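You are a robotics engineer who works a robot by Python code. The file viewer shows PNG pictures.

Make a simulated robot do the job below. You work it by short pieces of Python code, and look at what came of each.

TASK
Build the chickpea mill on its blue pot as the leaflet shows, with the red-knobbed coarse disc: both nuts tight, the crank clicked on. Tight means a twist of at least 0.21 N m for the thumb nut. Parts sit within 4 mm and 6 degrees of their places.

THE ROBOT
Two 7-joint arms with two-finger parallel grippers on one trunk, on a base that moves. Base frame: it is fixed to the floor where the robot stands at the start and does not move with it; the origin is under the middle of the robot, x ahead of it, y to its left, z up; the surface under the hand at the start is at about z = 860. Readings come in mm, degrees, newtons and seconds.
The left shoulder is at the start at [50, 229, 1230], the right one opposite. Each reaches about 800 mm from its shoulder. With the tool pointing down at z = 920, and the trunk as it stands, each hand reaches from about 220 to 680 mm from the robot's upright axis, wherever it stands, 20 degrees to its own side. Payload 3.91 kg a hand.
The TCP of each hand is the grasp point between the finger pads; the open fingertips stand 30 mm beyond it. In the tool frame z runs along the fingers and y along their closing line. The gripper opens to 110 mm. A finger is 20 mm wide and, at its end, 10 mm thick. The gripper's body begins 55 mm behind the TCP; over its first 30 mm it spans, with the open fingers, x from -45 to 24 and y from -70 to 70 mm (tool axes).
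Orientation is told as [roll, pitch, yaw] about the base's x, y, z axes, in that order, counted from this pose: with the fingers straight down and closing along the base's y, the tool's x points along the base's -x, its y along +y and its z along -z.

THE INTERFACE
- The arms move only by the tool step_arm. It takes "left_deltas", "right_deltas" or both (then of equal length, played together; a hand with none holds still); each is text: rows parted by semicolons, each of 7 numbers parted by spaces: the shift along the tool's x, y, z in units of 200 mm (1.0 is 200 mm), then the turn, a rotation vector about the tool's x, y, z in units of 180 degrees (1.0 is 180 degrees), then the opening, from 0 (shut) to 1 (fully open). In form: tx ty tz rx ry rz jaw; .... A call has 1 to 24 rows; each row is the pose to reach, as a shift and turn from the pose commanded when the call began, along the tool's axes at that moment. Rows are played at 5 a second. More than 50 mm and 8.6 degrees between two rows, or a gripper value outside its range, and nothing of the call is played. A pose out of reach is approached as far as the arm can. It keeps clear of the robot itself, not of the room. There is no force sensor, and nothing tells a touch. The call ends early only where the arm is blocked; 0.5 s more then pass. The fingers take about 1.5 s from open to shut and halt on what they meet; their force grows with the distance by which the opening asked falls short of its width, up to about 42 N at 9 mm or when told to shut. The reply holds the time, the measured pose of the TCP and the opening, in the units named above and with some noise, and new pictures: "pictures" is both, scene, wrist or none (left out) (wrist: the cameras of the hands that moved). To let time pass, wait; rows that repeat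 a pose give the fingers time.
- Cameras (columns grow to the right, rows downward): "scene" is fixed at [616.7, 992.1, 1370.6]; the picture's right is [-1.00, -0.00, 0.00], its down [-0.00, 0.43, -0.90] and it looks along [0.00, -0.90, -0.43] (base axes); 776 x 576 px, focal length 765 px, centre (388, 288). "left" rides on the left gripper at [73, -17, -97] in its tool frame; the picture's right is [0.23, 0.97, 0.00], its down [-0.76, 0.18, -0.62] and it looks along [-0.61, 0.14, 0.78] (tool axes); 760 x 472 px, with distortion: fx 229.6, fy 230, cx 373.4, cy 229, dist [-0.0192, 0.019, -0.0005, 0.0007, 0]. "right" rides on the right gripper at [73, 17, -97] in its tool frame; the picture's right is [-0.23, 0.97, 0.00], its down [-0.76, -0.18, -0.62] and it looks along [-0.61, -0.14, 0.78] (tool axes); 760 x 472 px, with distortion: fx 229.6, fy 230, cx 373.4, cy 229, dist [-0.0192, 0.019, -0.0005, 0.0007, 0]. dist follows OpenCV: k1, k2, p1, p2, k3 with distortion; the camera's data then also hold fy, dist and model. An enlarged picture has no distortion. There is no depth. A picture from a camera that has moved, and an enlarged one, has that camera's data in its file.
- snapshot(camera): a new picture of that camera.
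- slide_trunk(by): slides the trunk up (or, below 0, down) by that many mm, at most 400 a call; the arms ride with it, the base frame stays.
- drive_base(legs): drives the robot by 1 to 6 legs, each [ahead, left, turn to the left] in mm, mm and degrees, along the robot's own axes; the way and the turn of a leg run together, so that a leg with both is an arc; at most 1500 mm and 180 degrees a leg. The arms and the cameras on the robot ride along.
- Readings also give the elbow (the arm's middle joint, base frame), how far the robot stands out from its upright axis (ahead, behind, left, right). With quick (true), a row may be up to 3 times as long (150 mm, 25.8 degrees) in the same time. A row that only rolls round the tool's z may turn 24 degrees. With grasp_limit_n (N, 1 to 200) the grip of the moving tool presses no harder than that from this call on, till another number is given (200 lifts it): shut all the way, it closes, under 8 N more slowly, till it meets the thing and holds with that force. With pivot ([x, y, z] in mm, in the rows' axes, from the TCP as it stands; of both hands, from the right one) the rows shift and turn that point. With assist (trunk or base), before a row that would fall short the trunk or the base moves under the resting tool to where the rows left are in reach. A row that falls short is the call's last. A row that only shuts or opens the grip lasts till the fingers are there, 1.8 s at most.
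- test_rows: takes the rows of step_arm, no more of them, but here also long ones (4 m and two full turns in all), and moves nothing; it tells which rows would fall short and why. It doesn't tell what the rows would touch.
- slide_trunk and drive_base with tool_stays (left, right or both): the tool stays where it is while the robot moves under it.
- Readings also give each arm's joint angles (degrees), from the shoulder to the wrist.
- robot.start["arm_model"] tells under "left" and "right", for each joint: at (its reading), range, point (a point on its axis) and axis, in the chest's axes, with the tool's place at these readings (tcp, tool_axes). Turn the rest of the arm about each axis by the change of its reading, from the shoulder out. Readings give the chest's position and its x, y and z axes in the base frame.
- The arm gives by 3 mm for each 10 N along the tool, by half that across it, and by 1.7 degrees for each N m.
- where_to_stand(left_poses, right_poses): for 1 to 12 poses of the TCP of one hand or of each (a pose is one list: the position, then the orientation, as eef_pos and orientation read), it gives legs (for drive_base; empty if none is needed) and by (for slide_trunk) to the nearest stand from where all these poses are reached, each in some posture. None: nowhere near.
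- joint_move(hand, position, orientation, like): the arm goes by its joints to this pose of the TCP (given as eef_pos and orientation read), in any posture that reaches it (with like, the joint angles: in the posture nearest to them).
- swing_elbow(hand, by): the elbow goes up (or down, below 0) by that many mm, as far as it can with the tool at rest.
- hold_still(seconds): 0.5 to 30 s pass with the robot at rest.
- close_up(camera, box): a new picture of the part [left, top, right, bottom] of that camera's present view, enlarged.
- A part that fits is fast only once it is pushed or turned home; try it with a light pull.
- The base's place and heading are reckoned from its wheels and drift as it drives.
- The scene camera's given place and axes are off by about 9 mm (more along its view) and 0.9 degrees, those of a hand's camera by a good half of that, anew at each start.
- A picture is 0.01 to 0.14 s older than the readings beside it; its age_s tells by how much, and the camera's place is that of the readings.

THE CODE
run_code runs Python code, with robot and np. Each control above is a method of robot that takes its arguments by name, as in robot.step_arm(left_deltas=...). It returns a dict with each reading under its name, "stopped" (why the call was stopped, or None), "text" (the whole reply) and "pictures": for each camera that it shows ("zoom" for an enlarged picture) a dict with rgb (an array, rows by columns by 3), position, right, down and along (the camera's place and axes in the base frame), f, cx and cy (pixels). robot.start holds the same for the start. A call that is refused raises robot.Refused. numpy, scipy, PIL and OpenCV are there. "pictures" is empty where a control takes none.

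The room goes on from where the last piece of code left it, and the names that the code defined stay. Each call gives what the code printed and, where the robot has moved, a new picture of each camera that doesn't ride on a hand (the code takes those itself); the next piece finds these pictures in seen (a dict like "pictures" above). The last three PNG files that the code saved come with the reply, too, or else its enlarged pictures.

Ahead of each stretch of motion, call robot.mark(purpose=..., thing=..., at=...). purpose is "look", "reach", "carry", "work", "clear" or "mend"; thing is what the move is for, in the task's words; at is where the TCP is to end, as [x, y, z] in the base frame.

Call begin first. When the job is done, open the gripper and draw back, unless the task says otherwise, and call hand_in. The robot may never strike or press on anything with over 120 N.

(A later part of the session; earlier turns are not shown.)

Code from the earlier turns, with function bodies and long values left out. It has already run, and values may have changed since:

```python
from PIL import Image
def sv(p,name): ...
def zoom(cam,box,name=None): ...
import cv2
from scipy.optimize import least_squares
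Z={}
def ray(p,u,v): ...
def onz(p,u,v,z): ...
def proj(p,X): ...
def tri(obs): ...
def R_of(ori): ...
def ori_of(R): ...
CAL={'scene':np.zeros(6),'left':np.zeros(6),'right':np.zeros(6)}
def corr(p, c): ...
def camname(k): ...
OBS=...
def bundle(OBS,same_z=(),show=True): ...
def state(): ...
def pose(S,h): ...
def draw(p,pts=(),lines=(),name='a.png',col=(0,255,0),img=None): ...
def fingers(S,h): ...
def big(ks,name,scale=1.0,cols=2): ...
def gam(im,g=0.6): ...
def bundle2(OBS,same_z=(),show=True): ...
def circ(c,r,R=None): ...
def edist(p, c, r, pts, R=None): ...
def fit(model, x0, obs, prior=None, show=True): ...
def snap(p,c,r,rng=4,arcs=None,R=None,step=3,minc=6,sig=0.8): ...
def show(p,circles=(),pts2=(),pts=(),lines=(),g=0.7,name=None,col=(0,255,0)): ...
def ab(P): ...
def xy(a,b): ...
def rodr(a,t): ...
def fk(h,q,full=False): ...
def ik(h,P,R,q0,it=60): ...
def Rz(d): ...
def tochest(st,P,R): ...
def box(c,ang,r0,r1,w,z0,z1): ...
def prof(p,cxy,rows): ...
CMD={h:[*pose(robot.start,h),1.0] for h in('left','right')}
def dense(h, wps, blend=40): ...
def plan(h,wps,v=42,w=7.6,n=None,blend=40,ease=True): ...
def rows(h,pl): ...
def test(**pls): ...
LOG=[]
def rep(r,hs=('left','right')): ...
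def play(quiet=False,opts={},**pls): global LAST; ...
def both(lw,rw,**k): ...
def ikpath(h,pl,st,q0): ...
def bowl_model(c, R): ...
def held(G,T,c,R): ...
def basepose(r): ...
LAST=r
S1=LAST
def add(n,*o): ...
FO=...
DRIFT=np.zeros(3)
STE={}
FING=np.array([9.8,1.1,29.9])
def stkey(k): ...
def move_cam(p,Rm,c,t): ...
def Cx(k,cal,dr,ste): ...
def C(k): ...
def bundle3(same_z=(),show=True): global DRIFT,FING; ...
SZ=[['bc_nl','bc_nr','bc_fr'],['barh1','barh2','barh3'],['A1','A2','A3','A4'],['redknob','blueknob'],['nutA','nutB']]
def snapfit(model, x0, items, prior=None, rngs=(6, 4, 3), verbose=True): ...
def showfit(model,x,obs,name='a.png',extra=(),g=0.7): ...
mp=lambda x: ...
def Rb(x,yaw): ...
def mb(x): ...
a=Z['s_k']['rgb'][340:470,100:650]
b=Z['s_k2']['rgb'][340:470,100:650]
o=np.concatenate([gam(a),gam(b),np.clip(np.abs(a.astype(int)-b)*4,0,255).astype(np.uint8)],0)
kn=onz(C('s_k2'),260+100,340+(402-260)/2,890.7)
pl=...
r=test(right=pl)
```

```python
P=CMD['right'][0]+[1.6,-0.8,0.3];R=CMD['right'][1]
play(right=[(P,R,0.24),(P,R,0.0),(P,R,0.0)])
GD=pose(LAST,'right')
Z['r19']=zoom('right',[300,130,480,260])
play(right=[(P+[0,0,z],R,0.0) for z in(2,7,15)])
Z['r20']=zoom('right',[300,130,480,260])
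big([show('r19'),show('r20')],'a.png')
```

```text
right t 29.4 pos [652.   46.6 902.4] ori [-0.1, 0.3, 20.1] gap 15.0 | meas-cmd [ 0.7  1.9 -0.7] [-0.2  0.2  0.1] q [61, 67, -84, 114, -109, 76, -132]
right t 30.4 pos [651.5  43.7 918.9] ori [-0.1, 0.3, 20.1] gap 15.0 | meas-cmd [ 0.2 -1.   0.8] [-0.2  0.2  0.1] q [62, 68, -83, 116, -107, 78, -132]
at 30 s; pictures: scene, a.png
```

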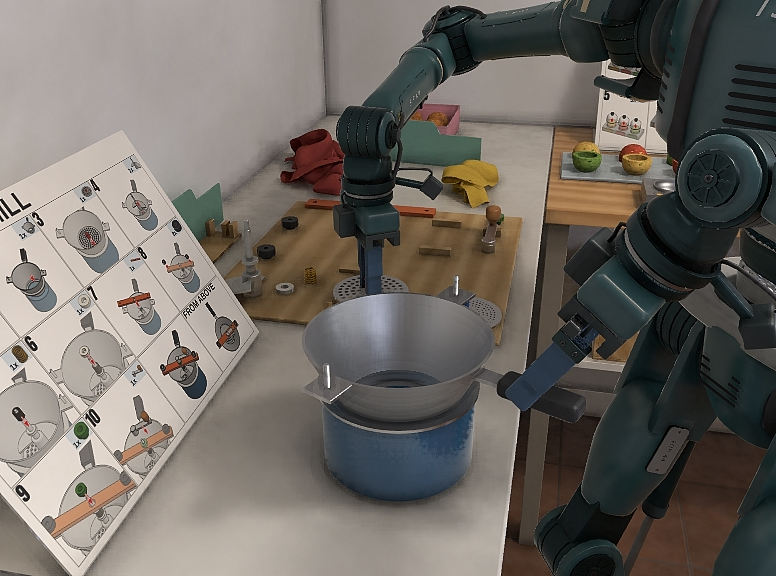

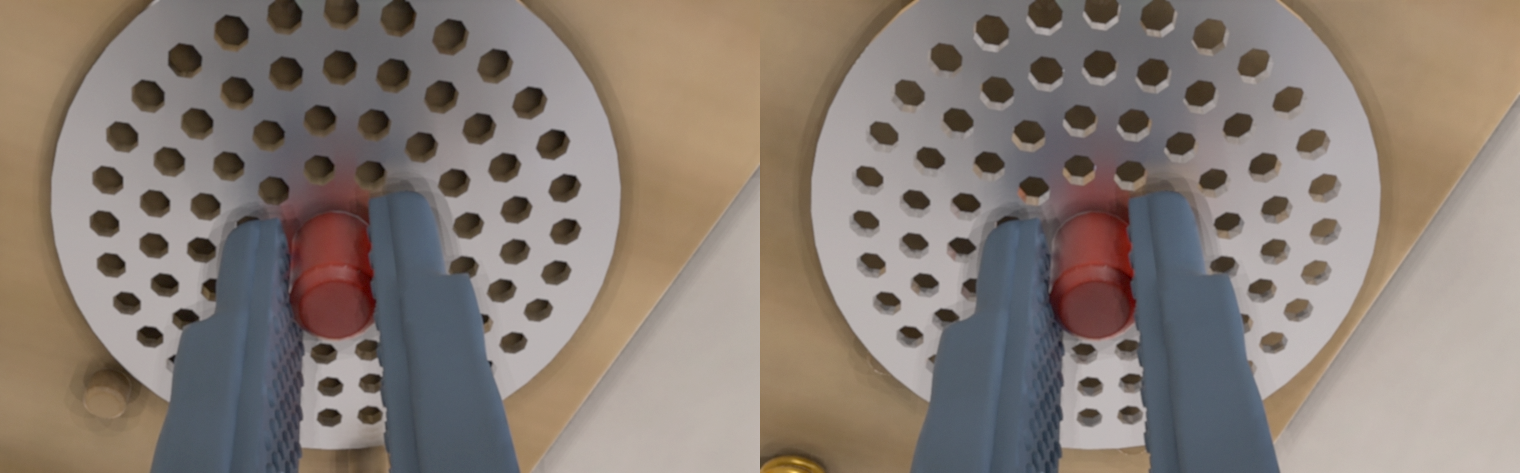

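```python
CAMT={'right':(np.array([73,17,-97.]),),'left':(np.array([73,-17,-97.]),)}
# nominal camera axes in the tool frame, averaged from the start and later readings
def camT(h,ks,Ss):
    A=[];Pp=[]
    for k,St in zip(ks,Ss):
        P,R=pose(St,h);p=Z[k];A.append(R.T@np.stack([p['right'],p['down'],p['along']],1));Pp.append(R.T@(p['position']-P))
    U,_,Vt=np.linalg.svd(np.mean(A,0));return np.array(Pp),U@Vt
Pp,AR=camT('right',['r1','r11','r20','r19'],[robot.start,S1,LOG[-1],LOG[-2]]);print(Pp,np.round(AR,4).tolist())
Pp,AL=camT('left',['l1','l11'],[robot.start,S1]);print(Pp,np.round(AL,4).tolist())
TC={'right':(np.array([73,17,-97.]),AR),'left':(np.array([73,-17,-97.]),AL)}
def T(k):
    # picture with the calibrated camera expressed in the tool frame
    h=camname(k);p=dict(Z[k]);p['position']=TC[h][0];p['right'],p['down'],p['along']=TC[h][1].T
    return corr(p,CAL[h])
def toolpose(k):
    # tool pose that goes with this picture's readings
    h=camname(k);p=Z[k];A=np.stack([p['right'],p['down'],p['along']],1);U,_,Vt=np.linalg.svd(A);R=U@Vt@TC[h][1].T
    return np.array(p['position'])-R@TC[h][0],R
p=T('r20');pts=snap(p,[0,0,31.5],52.3,rng=14,arcs=[(-110,-50),(50,110)])+snap(p,[0,0,31.5],52.3,rng=14,arcs=[(125,140),(220,235)])
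xd=fit(lambda x:{'d':(x[:3],52.3)},[0,0,31.5],[(p,'d',pts)])
im1=show(p,[(xd,52.3)],pts2=pts)
ms=lambda x:{'in':(x[:3],x[3]),'top':([x[0],x[1],x[4]],x[5])}
p=C('r17b');print(fit(lambda x:{'in':([614.6,361.2,x[0]],x[1])},[914,45],[(p,'in',[(212,255),(529,250),(372,95),(260,140),(480,135),(255,358),(490,353)])]))
print(fit(lambda x:{'in':([x[0],x[1],914],x[2])},[614,361,45],[(p,'in',[(212,255),(529,250),(372,95),(260,140),(480,135),(255,358),(490,353)])]))
im2=show(p,[([614.6,361.2,914],45),([614.6,361.2,914],53.3),([614.6,361.2,930],53.3)])
big([im1,im2],'a.png')
```

```text
[[ 72.   17.8 -97.1]
 [ 73.4  17.8 -97.1]
 [ 73.   17.5 -97.9]
 [ 74.9  17.9 -95.9]] [[-0.2263, -0.7623, -0.6064], [0.9741, -0.1767, -0.1414], [0.0006, -0.6227, 0.7825]]
[[ 73.  -16.6 -95.7]
 [ 72.2 -16.9 -96.3]] [[0.2264, -0.7622, -0.6064], [0.974, 0.1779, 0.14], [0.0012, -0.6224, 0.7827]]
[0.6, -0.8, 32.1] rms 0.39
[908.9, 43.8] rms 4.89
[908.9  43.8]
[613.3, 359.3, 43.2] rms 0.54
[613.3 359.3  43.2]
at 30 s; pictures: a.png
```

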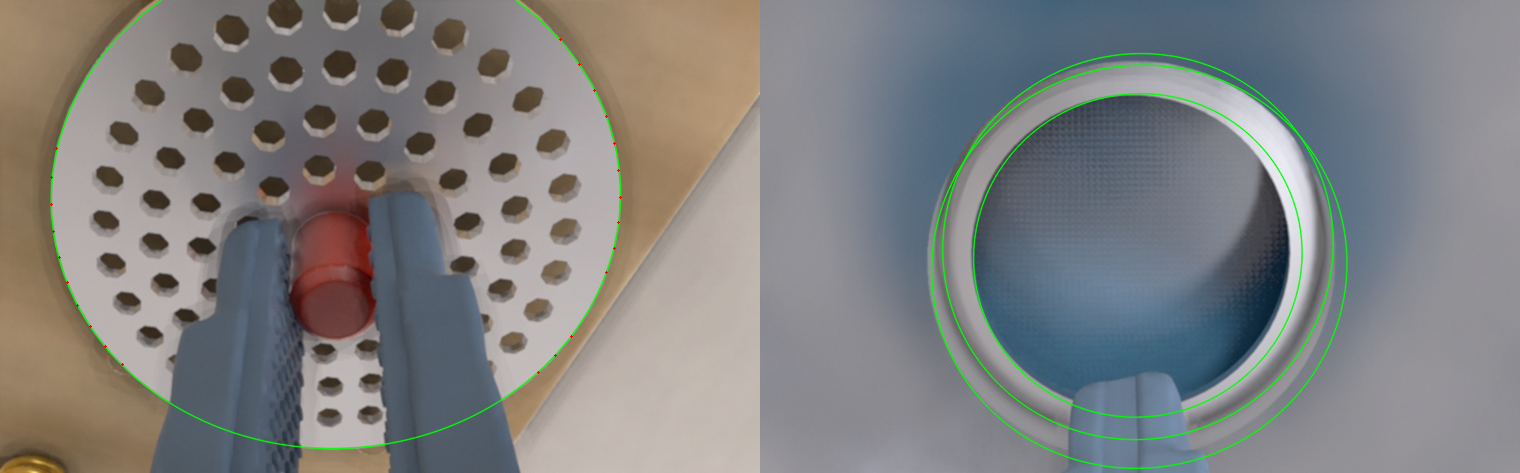

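```python
def bundle3(same_z=(),show=True):
    global DRIFT,FING
    names=list(OBS);cams=['scene','left','right']
    sts=sorted({stkey(k) for n in names for k,_,_ in OBS[n] if k[0]!='s'})
    X0=[tri([(C(k),u,v) for k,u,v in OBS[n]])[0] for n in names]
    x0=np.concatenate([CAL[c] for c in cams]+[FING,DRIFT]+[STE.get(s_,np.zeros(6)) for s_ in sts]+X0);o=24+6*len(sts)
    TN={}
    for k,h,*_ in FO:
        if k[0]==h[0]:
            p=dict(Z[k]);p['position']=TC[h][0];p['right'],p['down'],p['along']=TC[h][1].T;TN[k]=p
    def res(x,det=False):
        cal={c:x[6*i:6*i+6] for i,c in enumerate(cams)};fw,fd,fz=x[18:21];dr=x[21:24]
        ste=dict(zip(sts,x[24:o].reshape(-1,6)));X=dict(zip(names,x[o:].reshape(-1,3)));r=[];D={};cache={}
        def cc(k):
            if k not in cache: cache[k]=Cx(k,cal,dr,ste)
            return cache[k]
        for n in names:
            for k,u,v in OBS[n]:
                p=cc(k);e=(proj(p,X[n])[0]-[u,v]);dist=np.linalg.norm(X[n]-p['position'])
                r+=list(e/np.hypot(1.2,0.15*p['f']/dist));D[(n,k)]=e
        for i,(k,h,St,(sx,sy),u,v) in enumerate(FO):
            Xf=np.array([sx*fw,sy*(St[h+'_finger_gap']/2+fd),fz])
            if k[0]==h[0]: p=corr(TN[k],cal[h]);sg=0.15
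            else:
                P,R=pose(St,h);Xf=P+R@Xf;p=cc(k);sg=0.9
                if St is robot.start: Xf=np.array([200.,200,0])+Rz(dr[2])@(Xf-[200,200,0])+[dr[0],dr[1],0]
            e=proj(p,Xf)[0]-[u,v];r+=list(e/np.hypot(1.5,sg*p['f']/np.linalg.norm(Xf-p['position'])));D[i]=e
        r+=[(fw-10)/0.7,(fd-0.5)/0.5,(fz-30)/0.5]+list(dr/[4,4,0.5])
        r+=list(cal['scene']/np.array([5,5,12,.8,.8,.8]))
        for c in['left','right']: r+=list(cal[c]/np.array([3,3,6,.4,.4,.4]))
        for s_ in sts: r+=list(ste[s_]/np.array([.6,.6,.6,.07,.07,.07]))
        for g in same_z:
            for a in g[1:]: r.append((X[a][2]-X[g[0]][2])/0.2)
        return (cal,X,D,ste) if det else np.array(r)
    s=least_squares(res,x0,loss='soft_l1',max_nfev=12)
    cal,X,D,ste=res(s.x,True);CAL.update(cal);DRIFT=s.x[21:24];FING=s.x[18:21];STE.clear();STE.update(ste)
    print('finger',FING,'drift',np.round(DRIFT,2).tolist(),'cost',s.cost,len(s.fun))
    for c in cams: print(c,np.round(cal[c],2).tolist())
    if show:
        print([np.round(D[i],1).tolist() for i in range(len(FO))])
        for s_ in sts: print(s_[0],np.array(s_[1:])*3,np.round(ste[s_],2).tolist())
        for n in names: print(n,X[n],[(k,np.round(D[(n,k)],1).tolist()) for k,_,_ in OBS[n] if np.abs(D[(n,k)]).max()>1.8])
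    return X
add('redknob',('r15',348,235));add('peg2',('r15',368,352))
X=bundle3(SZ)
p=T('r20');xd=fit(lambda x:{'d':(x[:3],52.3)},[0,0,31.5],[(p,'d',pts)])
pl=plan('right',[([650,50,1000],None,0),([632,190,1070],None,0),([614,360.3,1070],None,0),([614,360.3,985],None,0)],v=36,blend=45)
r=test(right=pl)
if 'every row' in r['text']:
    robot.mark(purpose='carry',thing='red-knobbed coarse disc',at=[614,360.3,950])
    play(right=pl)
    Z['s_d1']=zoom('scene',[285,265,515,436]);Z['r21']=zoom('right',[210,40,570,290]);Z['l18']=zoom('left',[280,170,480,290])
    big([show('s_d1'),show('r21')],'a.png')
```

```text
finger [ 9.8  1.1 30.1] drift [-0.22, -0.07, -0.19] cost 37.39504411836798 245
scene [-4.03, 2.65, 8.01, -1.19, -0.24, 0.25]
left [2.45, -2.11, 4.29, -0.2, -0.14, 0.22]
right [-3.06, -0.84, -9.22, -0.08, 0.11, -0.19]
[[-0.6, -0.0], [0.9, -0.7], [-0.5, -0.6], [0.1, 0.5], [0.4, -0.5], [-0.5, 1.2], [-1.1, -0.4], [1.3, -0.6], [0.1, -3.8], [-1.6, -4.2], [4.6, -0.9], [-1.6, 1.2], [-4.2, -4.0]]
l [ 351  210 1218] [-0.15, 0.03, 0.03, -0.0, 0.01, -0.03]
l [ 402  489 1104] [0.2, -0.02, 0.12, 0.0, -0.01, 0.01]
l [ 420 -123 1029] [0.04, 0.0, 0.09, 0.0, -0.01, -0.0]
r [ 309 -288 1200] [0.41, 0.15, 0.12, 0.01, -0.02, -0.0]
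r [ 309 -153 1194] [-0.12, -0.49, 0.09, -0.03, 0.01, -0.01]
r [ 573   36 1041] [0.03, 0.01, 0.18, 0.0, -0.01, 0.01]
r [ 582   39 1200] [0.2, 0.03, 0.13, 0.0, 0.01, 0.01]
blueknob [525.4  81.9 890.3] [('r3', [0.1, 1.9])]
bc_nl [485.1 151.1 866.5] [('s_disc', [-2.7, -0.3]), ('r3', [-0.4, -3.2])]
bc_nr [ 390.5 -274.9  866.5] []
hub [ 467.4 -130.5  887.3] []
barh1 [ 558.6 -290.4  875.3] []
barh2 [ 659.9 -313.5  875.3] []
studfar [ 659.3 -266.7  978.9] []
A1 [ 527.  -117.4  879.4] [('s_crank', [-0.2, 2.1])]
A2 [ 529.  -107.9  879.5] [('s_crank', [-4.1, 4.4])]
A3 [ 577.2 -119.2  879.3] []
A4 [ 575.2 -128.5  879.2] []
B1 [ 500.6 -233.9  879.2] []
B2 [ 502.8 -224.5  878.7] []
redknob [649.4  46.3 890.3] []
washer [774.    6.4 873.7] []
tip [818.3  16.8 980.6] []
nutA [ 817.2 -110.7  882.9] []
nutB [ 794.5 -231.3  882.9] []
barh3 [ 761.3 -337.   875.3] []
green [ 439.7 -247.5  882. ] []
bc_fr [ 797.1 -365.2  866.5] []
peg2 [705.8  62.6 878. ] [('l13', [-2.1, 0.3]), ('s_disc', [-0.4, 2.8])]
[0.1, -0.0, 31.6] rms 0.35
every row is in reach
right t 33.8 pos [613.4 360.9 983.9] ori [-0.1, 0.1, 20.2] gap 15.0 | meas-cmd [-0.6  0.6 -1.1] [-0.1  0.1  0.2] q [78, 13, -85, 89, -102, 92, -106]
at 34 s; pictures: scene, a.png
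```

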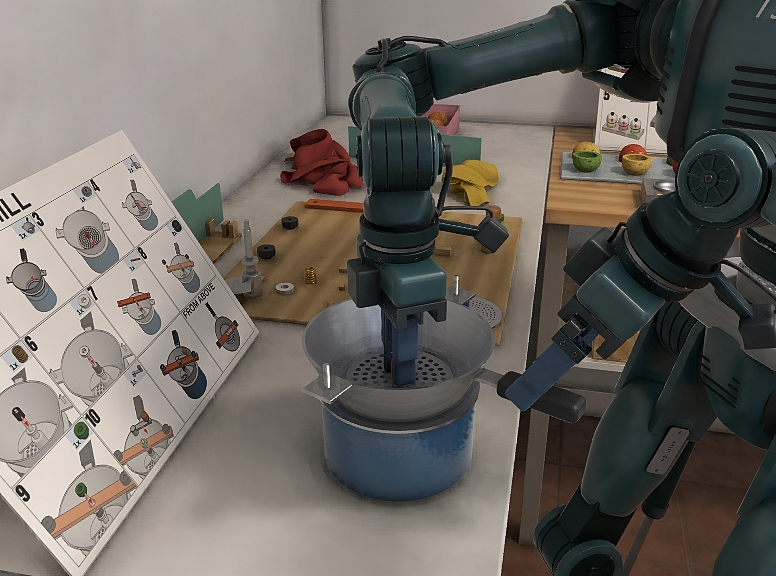

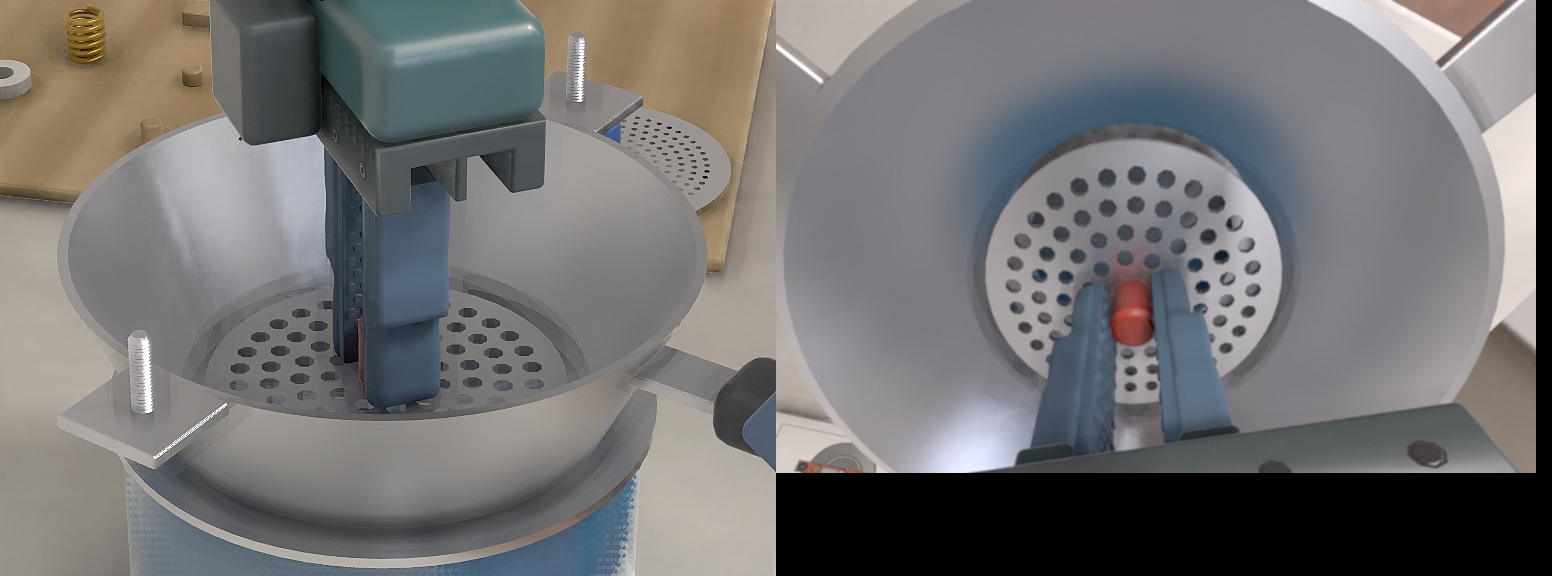

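```python
p=T('r21');im=p['rgb']
pts=snap(p,[0,0,-15],90.3,rng=7,arcs=[(-160,-60),(70,130)])
pts=[(727,240),(718,318),(697,372),(720,165),(672,62),(610,5),(0,245),(10,170),(42,90),(22,335),(60,402)]
x=fit(lambda x:{'d':(x[:3],90.2)},[0,0,-15],[(p,'d',pts)])
im1=show(p,[(x,90.2)],pts2=pts)
pts=snap(p,x,90.2,rng=2.5,arcs=[(-140,-75),(80,130),(30,55)]);x=fit(lambda x:{'d':(x[:3],90.2)},x,[(p,'d',pts)])
P,R=toolpose('r21');print('bowl rim centre, base',P+R@x,'offset',R@x)
ps=C('s_d1');print('scene bowl',fit(lambda x:{'d':([x[0],x[1],999],x[2])},[614,361,90],[(ps,'d',[(58,258),(707,258),(385,420),(250,404),(560,390),(150,145)])]))
print('scene disc',fit(lambda x:{'d':([x[0],x[1],952.5],52.3)},[614,361],[(ps,'d',[(206,374),(566,368),(250,313),(500,303),(300,292)])]))
show(p,[(x,90.2)],pts2=pts,name='a.png');
```

```text
[1.3, 0.8, -12.4] rms 3.69
[1.3, 0.6, -12.7] rms 1.56
bowl rim centre, base [611.9 360.5 996.4] offset [-1.4  0.1 12.8]
[614.8, 359.7, 90.4] rms 2.19
scene bowl [614.8 359.7  90.4]
[613.7, 359.0] rms 0.46
scene disc [613.7 359. ]
at 34 s; pictures: a.png
```

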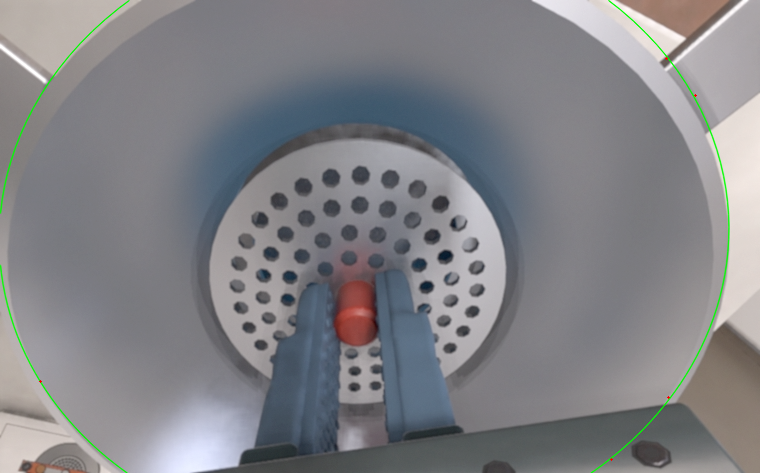

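```python
P=CMD['right'][0]+[0.8,0.6,0]
play(right=plan('right',[([P[0],P[1],972],None,0),([P[0],P[1],949.5],None,0)],v=11,blend=5))
Z['s_d2']=zoom('scene',[330,300,460,396]);Z['r22']=zoom('right',[280,110,500,270])
big([show('s_d2',lines=fingers(LAST,'right')),show('r22',g=1)],'a.png')
print(toolpose('r22')[0])
```

```text
right t 35.3 pos [615.5 359.8 949.3] ori [-0.1, 0.1, 20.2] gap 15.0 | meas-cmd [ 0.7 -1.1 -0.2] [-0.1  0.1  0.2] q [75, 13, -88, 87, -105, 88, -107]
[614.1 360.1 950.3]
at 35 s; pictures: scene, a.png
```

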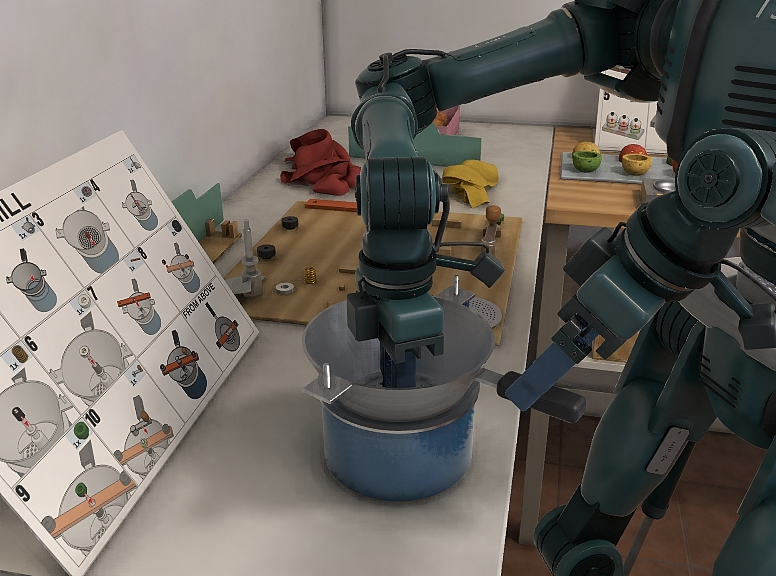

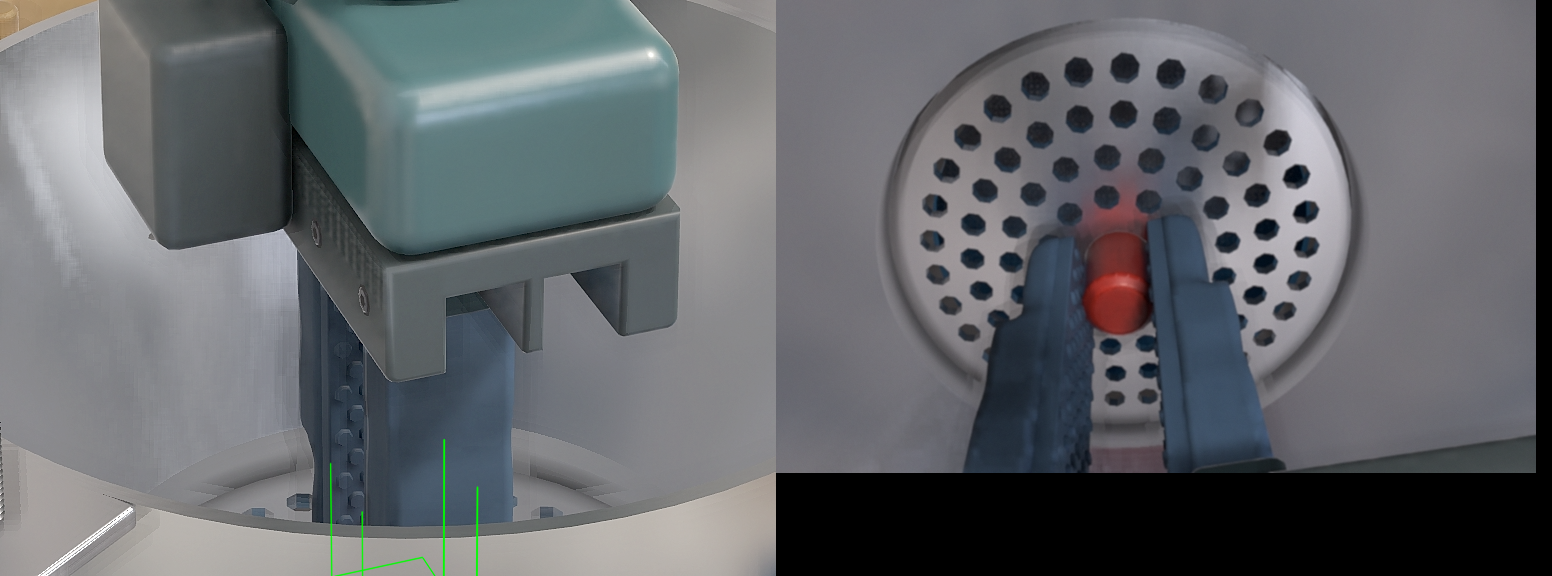

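```python
def crop(im,box,s=3): 
    return np.array(Image.fromarray(im).crop(box).resize(((box[2]-box[0])*s,(box[3]-box[1])*s),Image.LANCZOS))
c=[614.7,360.3]
a=show('s_b8',[([*c,913.3],53.3),([*c,913.3],43.4),([*c,929.3],53.3)])
b=show('s_d2',[([*c,916.8],52.3),([*c,929.3],53.3)])
big([crop(a,(220,330,550,430),4),crop(show('s_b8'),(220,330,550,430),4),crop(b,(100,400,680,540),2)],'a.png',cols=1)
```

```text
at 35 s; pictures: a.png
```

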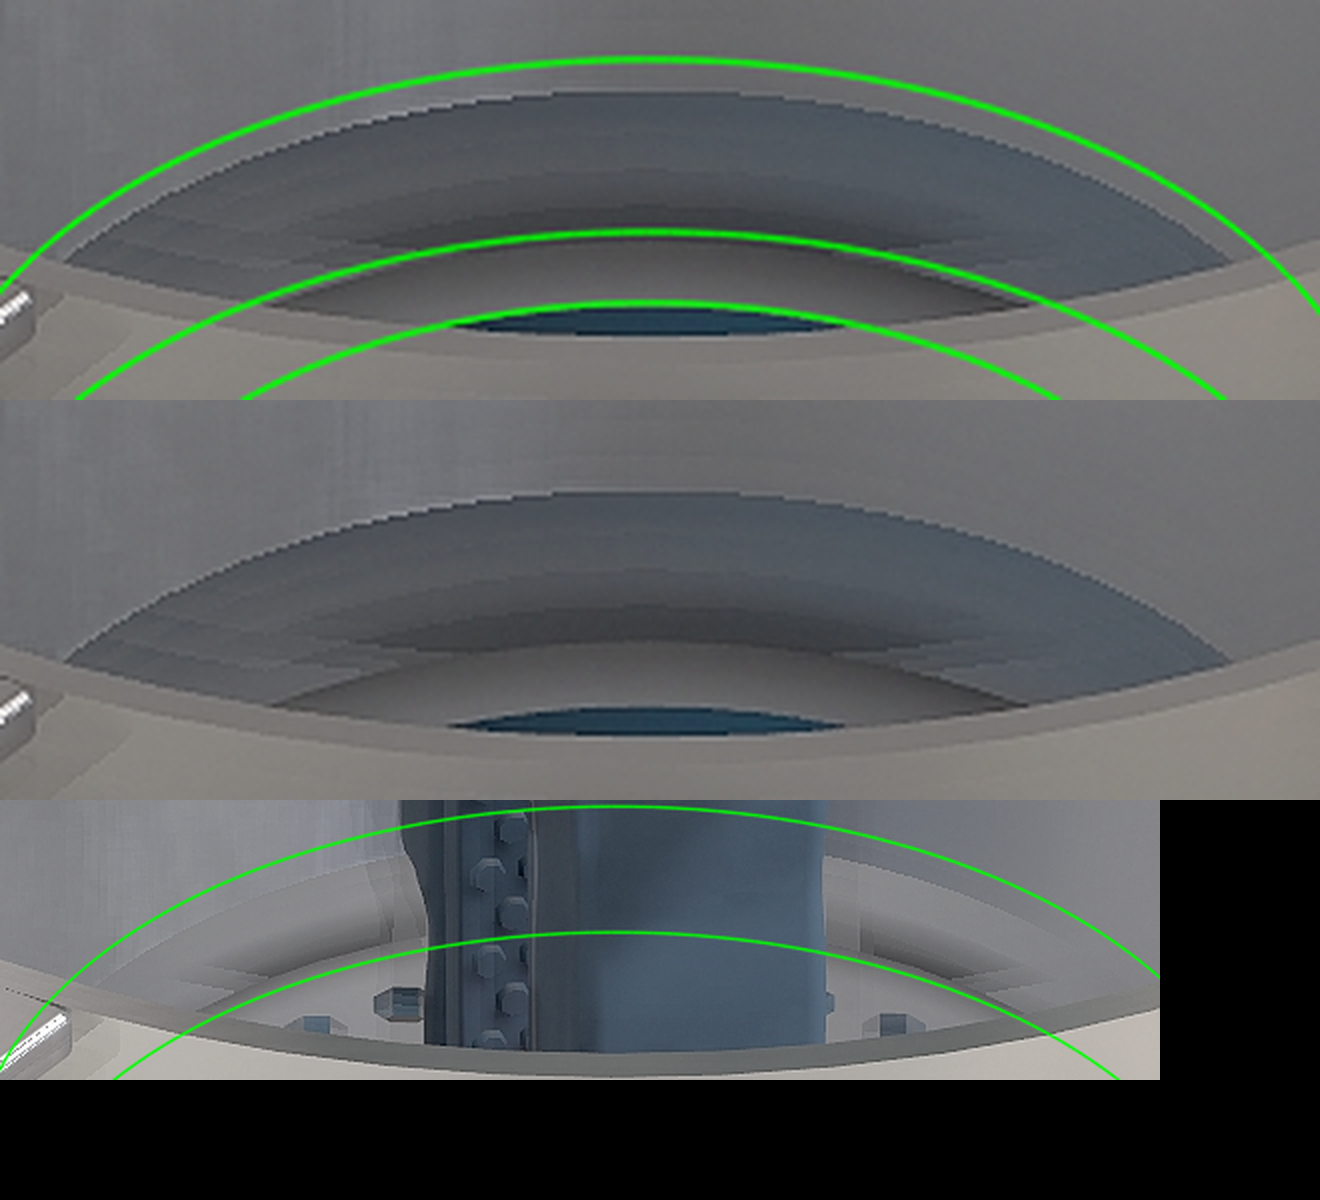

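```python
Z['s_fa']=zoom('scene',[175,290,275,364])
p=C('s0')
# leaflet plane from its bottom edge and the panel seen by two cameras
nutR=tri([(C('s_fa'),*proj(Z['s_fa'],onz(Z['s0'],140+571/5.97,290+203/5.97,900))[0]),(C('l7'),626,231)])
nutL=tri([(C('s_fa'),*proj(Z['s_fa'],onz(Z['s0'],140+471/5.97,290+327/5.97,900))[0]),(C('l7'),733,251)])
hend=tri([(C('s_fa'),*proj(Z['s_fa'],onz(Z['s0'],140+396/5.97,290+78/5.97,900))[0]),(C('l7'),632,337)])
print(nutR,nutL,hend)
o=(nutR[0]+nutL[0])/2;ex=nutR[0]-nutL[0];ex/=np.linalg.norm(ex);ey=hend[0]-o;print('angle',np.degrees(np.arccos(ey@ex/np.linalg.norm(ey))));ey-=ex*(ey@ex);ey/=np.linalg.norm(ey)
g=np.linspace(-45,45,700);U,V=np.meshgrid(g,-g);W=o+U.reshape(-1,1)*ex+V.reshape(-1,1)*ey
outs=[]
for k in['s_fa','l7']:
    q=proj(C(k),W).astype(np.float32).reshape(700,700,2);outs.append(cv2.remap(Z[k]['rgb'],q[...,0],q[...,1],cv2.INTER_CUBIC))
big(outs,'a.png')
ro=np.array([818.3,15.5])
cs=[([*ro,866.5],13.4),([*ro,897.5],13.4),([*ro,921],11.4),([*ro,965.5],5.2),([*ro,979.5],3.6)]
big([show(k,cs) for k in['s_parts','r12','l7']],'b.png')
```

```text
(array([816.4, 151.9, 894.6]), array([0., 0.])) (array([827. , 202.9, 894.8]), array([0.3, 0.3])) (array([844. , 172.3, 934.8]), array([0.4, 0.4]))
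angle 89.57193268647572
at 35 s; pictures: a.png, b.png
```

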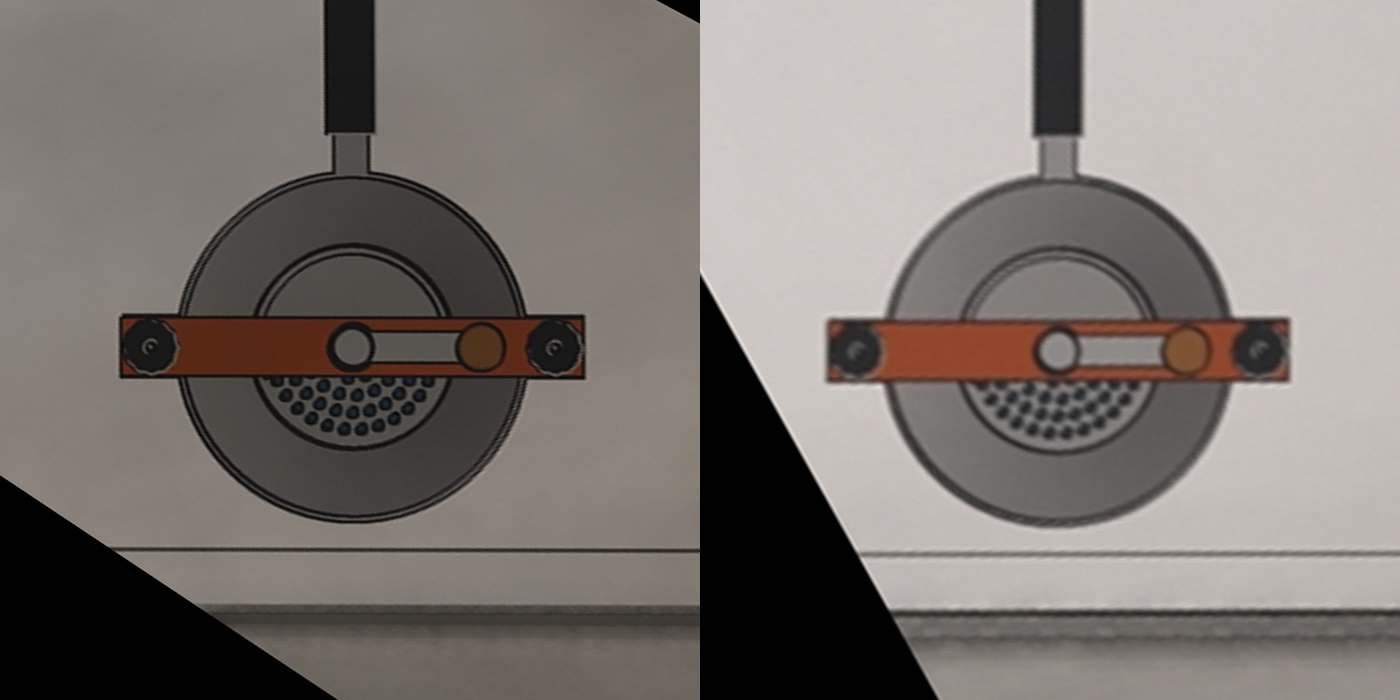

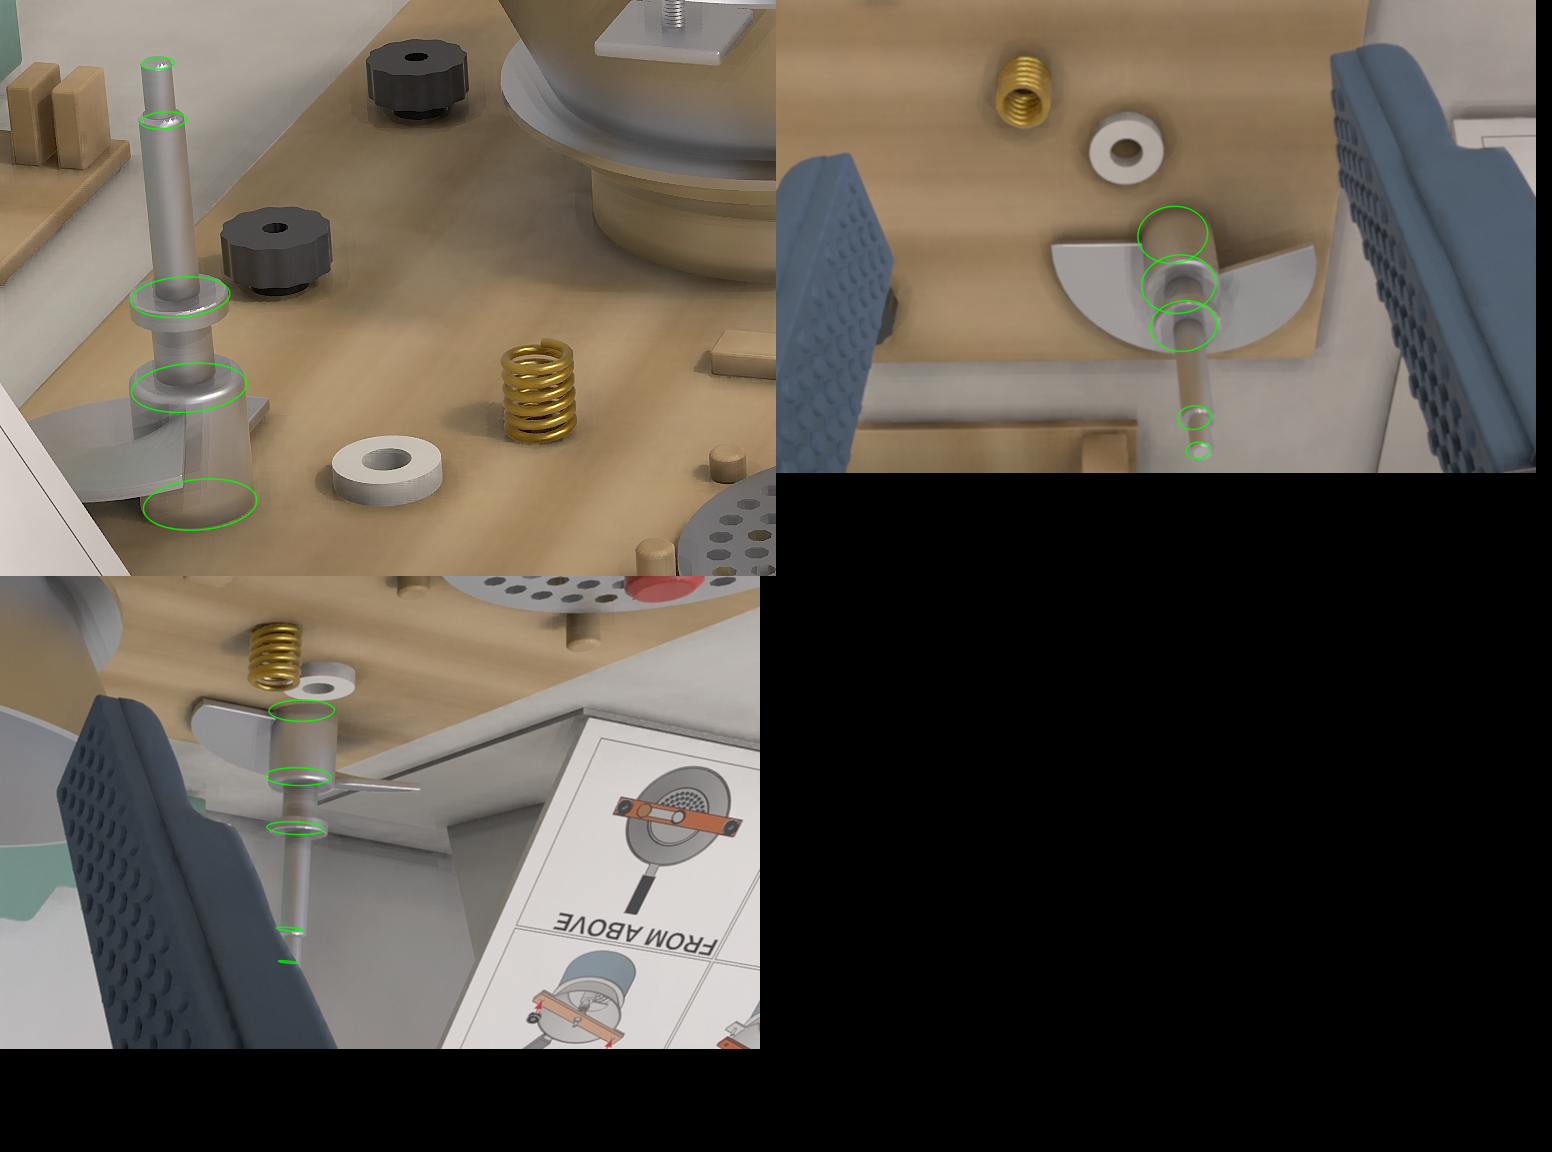

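```python
P=CMD['right'][0]+[0,0,-1.6];R=CMD['right'][1]
play(right=[(P,R,0.0),(P,R,0.26)],quiet=True)
robot.mark(purpose='clear',thing='red-knobbed coarse disc',at=[614.8,360.9,1060])
play(right=plan('right',[([P[0],P[1],1050],None,0.3)],v=40))
Z['r23']=zoom('right',[300,70,460,220]);Z['s_d3']=zoom('scene',[290,260,510,423]);Z['r23b']=zoom('right',[200,30,560,290])
c=[614.7,360.3]
big([show(k,[([*c,916.2],52.3),([*c,936],6)]) for k in['r23','s_d3']],'a.png')
```

```text
right t 37.2 pos [ 615.8  360.5 1052.5] ori [0.0, 0.0, 20.2] gap 32.8 | meas-cmd [ 1.  -0.4  2.5] [-0.  -0.   0.2] q [84, 13, -81, 90, -96, 97, -105]
at 37 s; pictures: scene, a.png
```

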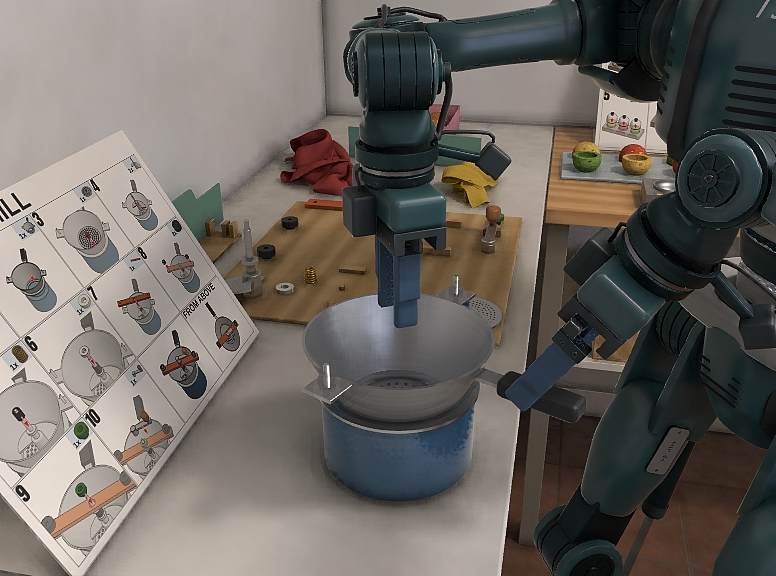

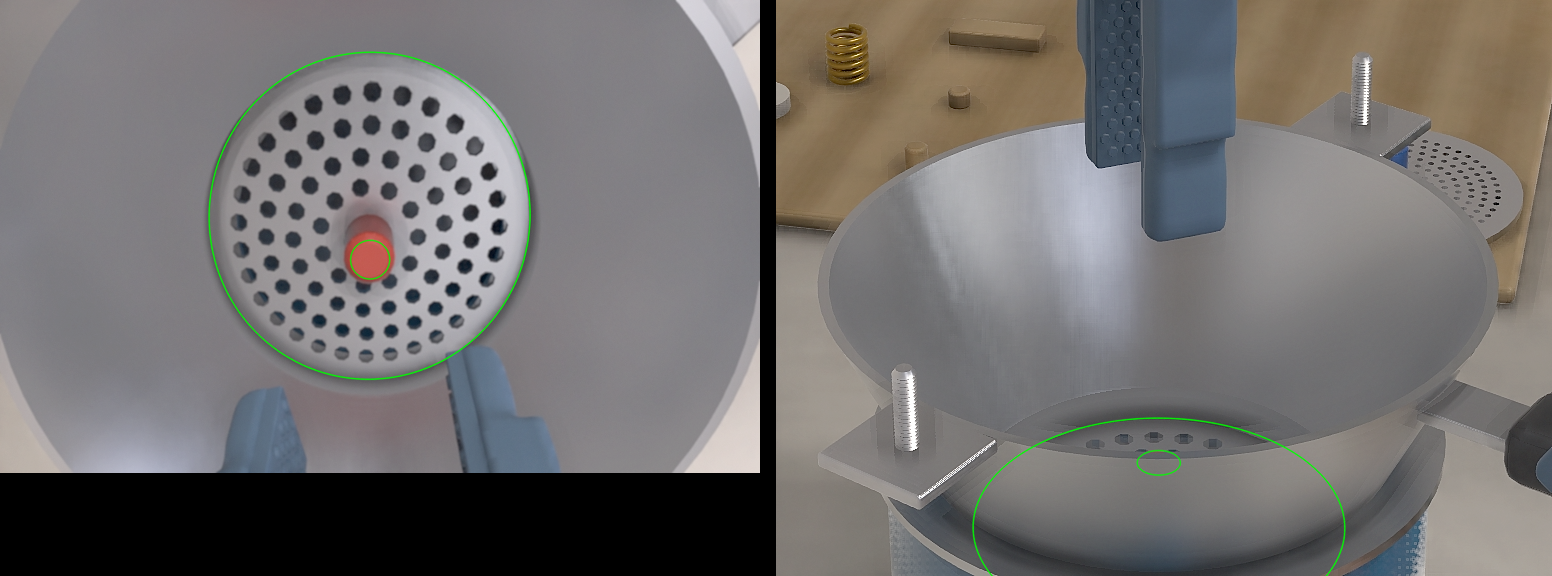

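```python
RO=np.array([818.8,16.8])
pl=plan('right',[([690,200,1085],[0,0,-25],0.3),([*RO,1050],[0,0,-85],0.32),([*RO,957],None,0.3)],v=42,w=8.2,blend=40)
print(len(pl));r=test(right=pl)
if 'every row' in r['text']:
    robot.mark(purpose='reach',thing='rotor (shaft with blade)',at=[*RO,955])
    play(right=pl)
    Z['r24']=zoom('right',[290,100,490,290]);Z['s_r1']=zoom('scene',[190,205,320,301])
    cs=[([*RO,866.5],13.4),([*RO,897.5],13.4),([*RO,921],11.4),([*RO,965.5],5.2),([*RO,979.5],3.6)]
    big([show(k,cs,lines=fingers(LAST,'right')) for k in['r24','s_r1']],'a.png')
```

```text
17
every row is in reach
right t 41.0 pos [818.3  15.9 957. ] ori [-0.3, -0.1, -85.0] gap 33.7 | meas-cmd [-0.5 -0.9  0. ] [-0.1  0.3 -0. ] q [71, 54, -76, 75, -100, 86, -56]
at 41 s; pictures: scene, a.png
```

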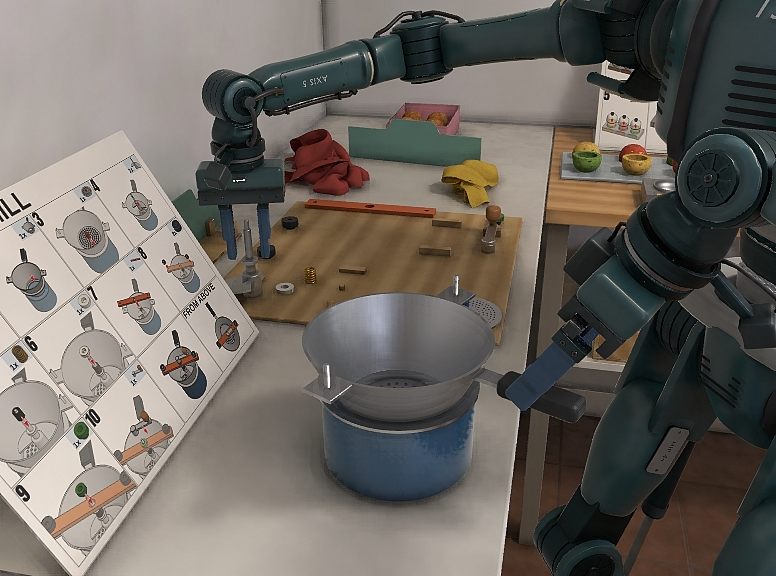

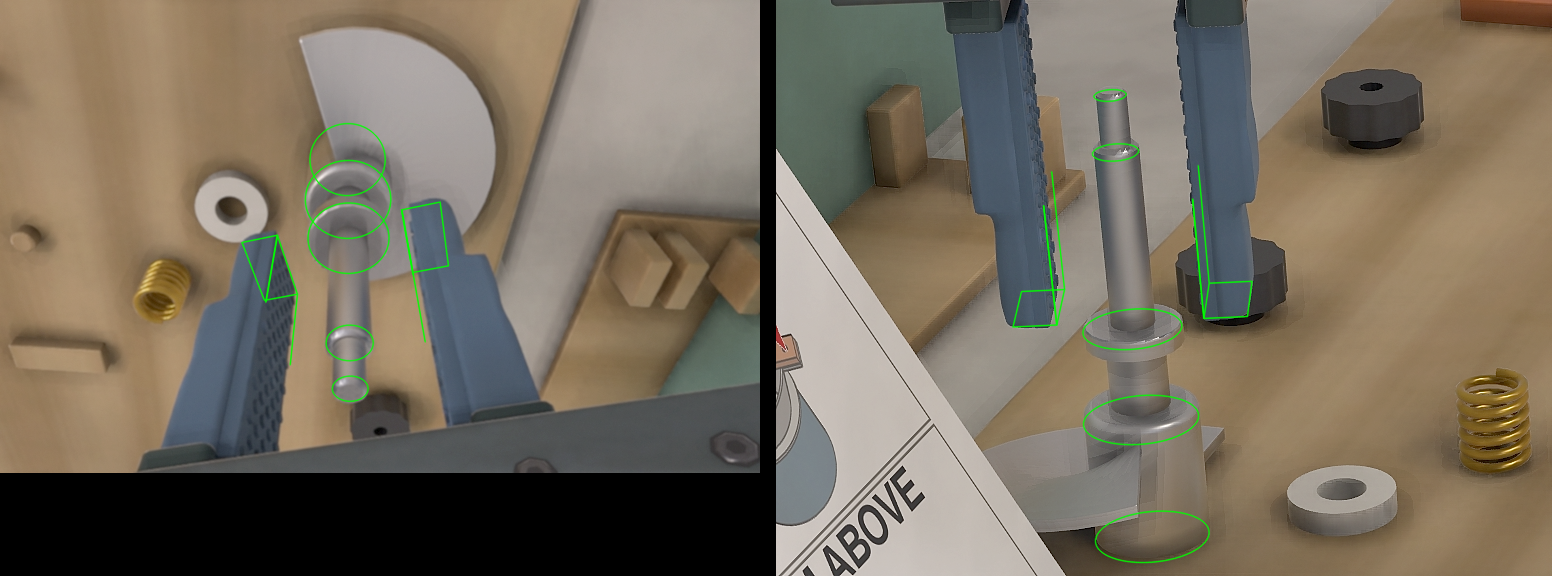

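```python
e1,_=tri([(C('r24'),301,39),(C('r12'),538,247),(C('s_r1'),362,512)]);e2,_=tri([(C('r12'),276,245),(C('s_parts'),268,400)])
print(e1,e2,np.degrees(np.arctan2(*(e1-e2)[1::-1])))
P=CMD['right'][0]+[0.2,0.3,-1.5];R=CMD['right'][1]
play(right=[(P,R,0.2),(P,R,0.0),(P,R,0.0)])
Z['r25']=zoom('right',[320,140,450,270])
GR=pose(LAST,'right')
robot.mark(purpose='carry',thing='rotor (shaft with blade)',at=[614.7,360.3,1005])
if 8<LAST['right_finger_gap']<12:
    play(right=[(P+[0,0,z],R,0.0) for z in(3,12,28,40)])
    Z['r26']=zoom('right',[320,140,450,270]);Z['s_r2']=zoom('scene',[190,185,320,281])
    big([show('r25'),show('r26'),show('s_r2')],'a.png')
```

```text
[812.4  64.9 897.7] [808.1 -29.5 872.1] 87.41428453083543
right t 41.9 pos [819.1  17.2 955.9] ori [-0.1, -0.1, -85.1] gap 9.3 | meas-cmd [0.1 0.1 0.4] [-0.1  0.1 -0.1] q [71, 54, -76, 75, -100, 85, -56]
right t 43.1 pos [819.5  17.6 996.9] ori [0.0, -0.1, -85.1] gap 9.3 | meas-cmd [0.5 0.5 1.4] [-0.1 -0.  -0.1] q [75, 55, -75, 77, -99, 90, -55]
at 43 s; pictures: scene, a.png
```

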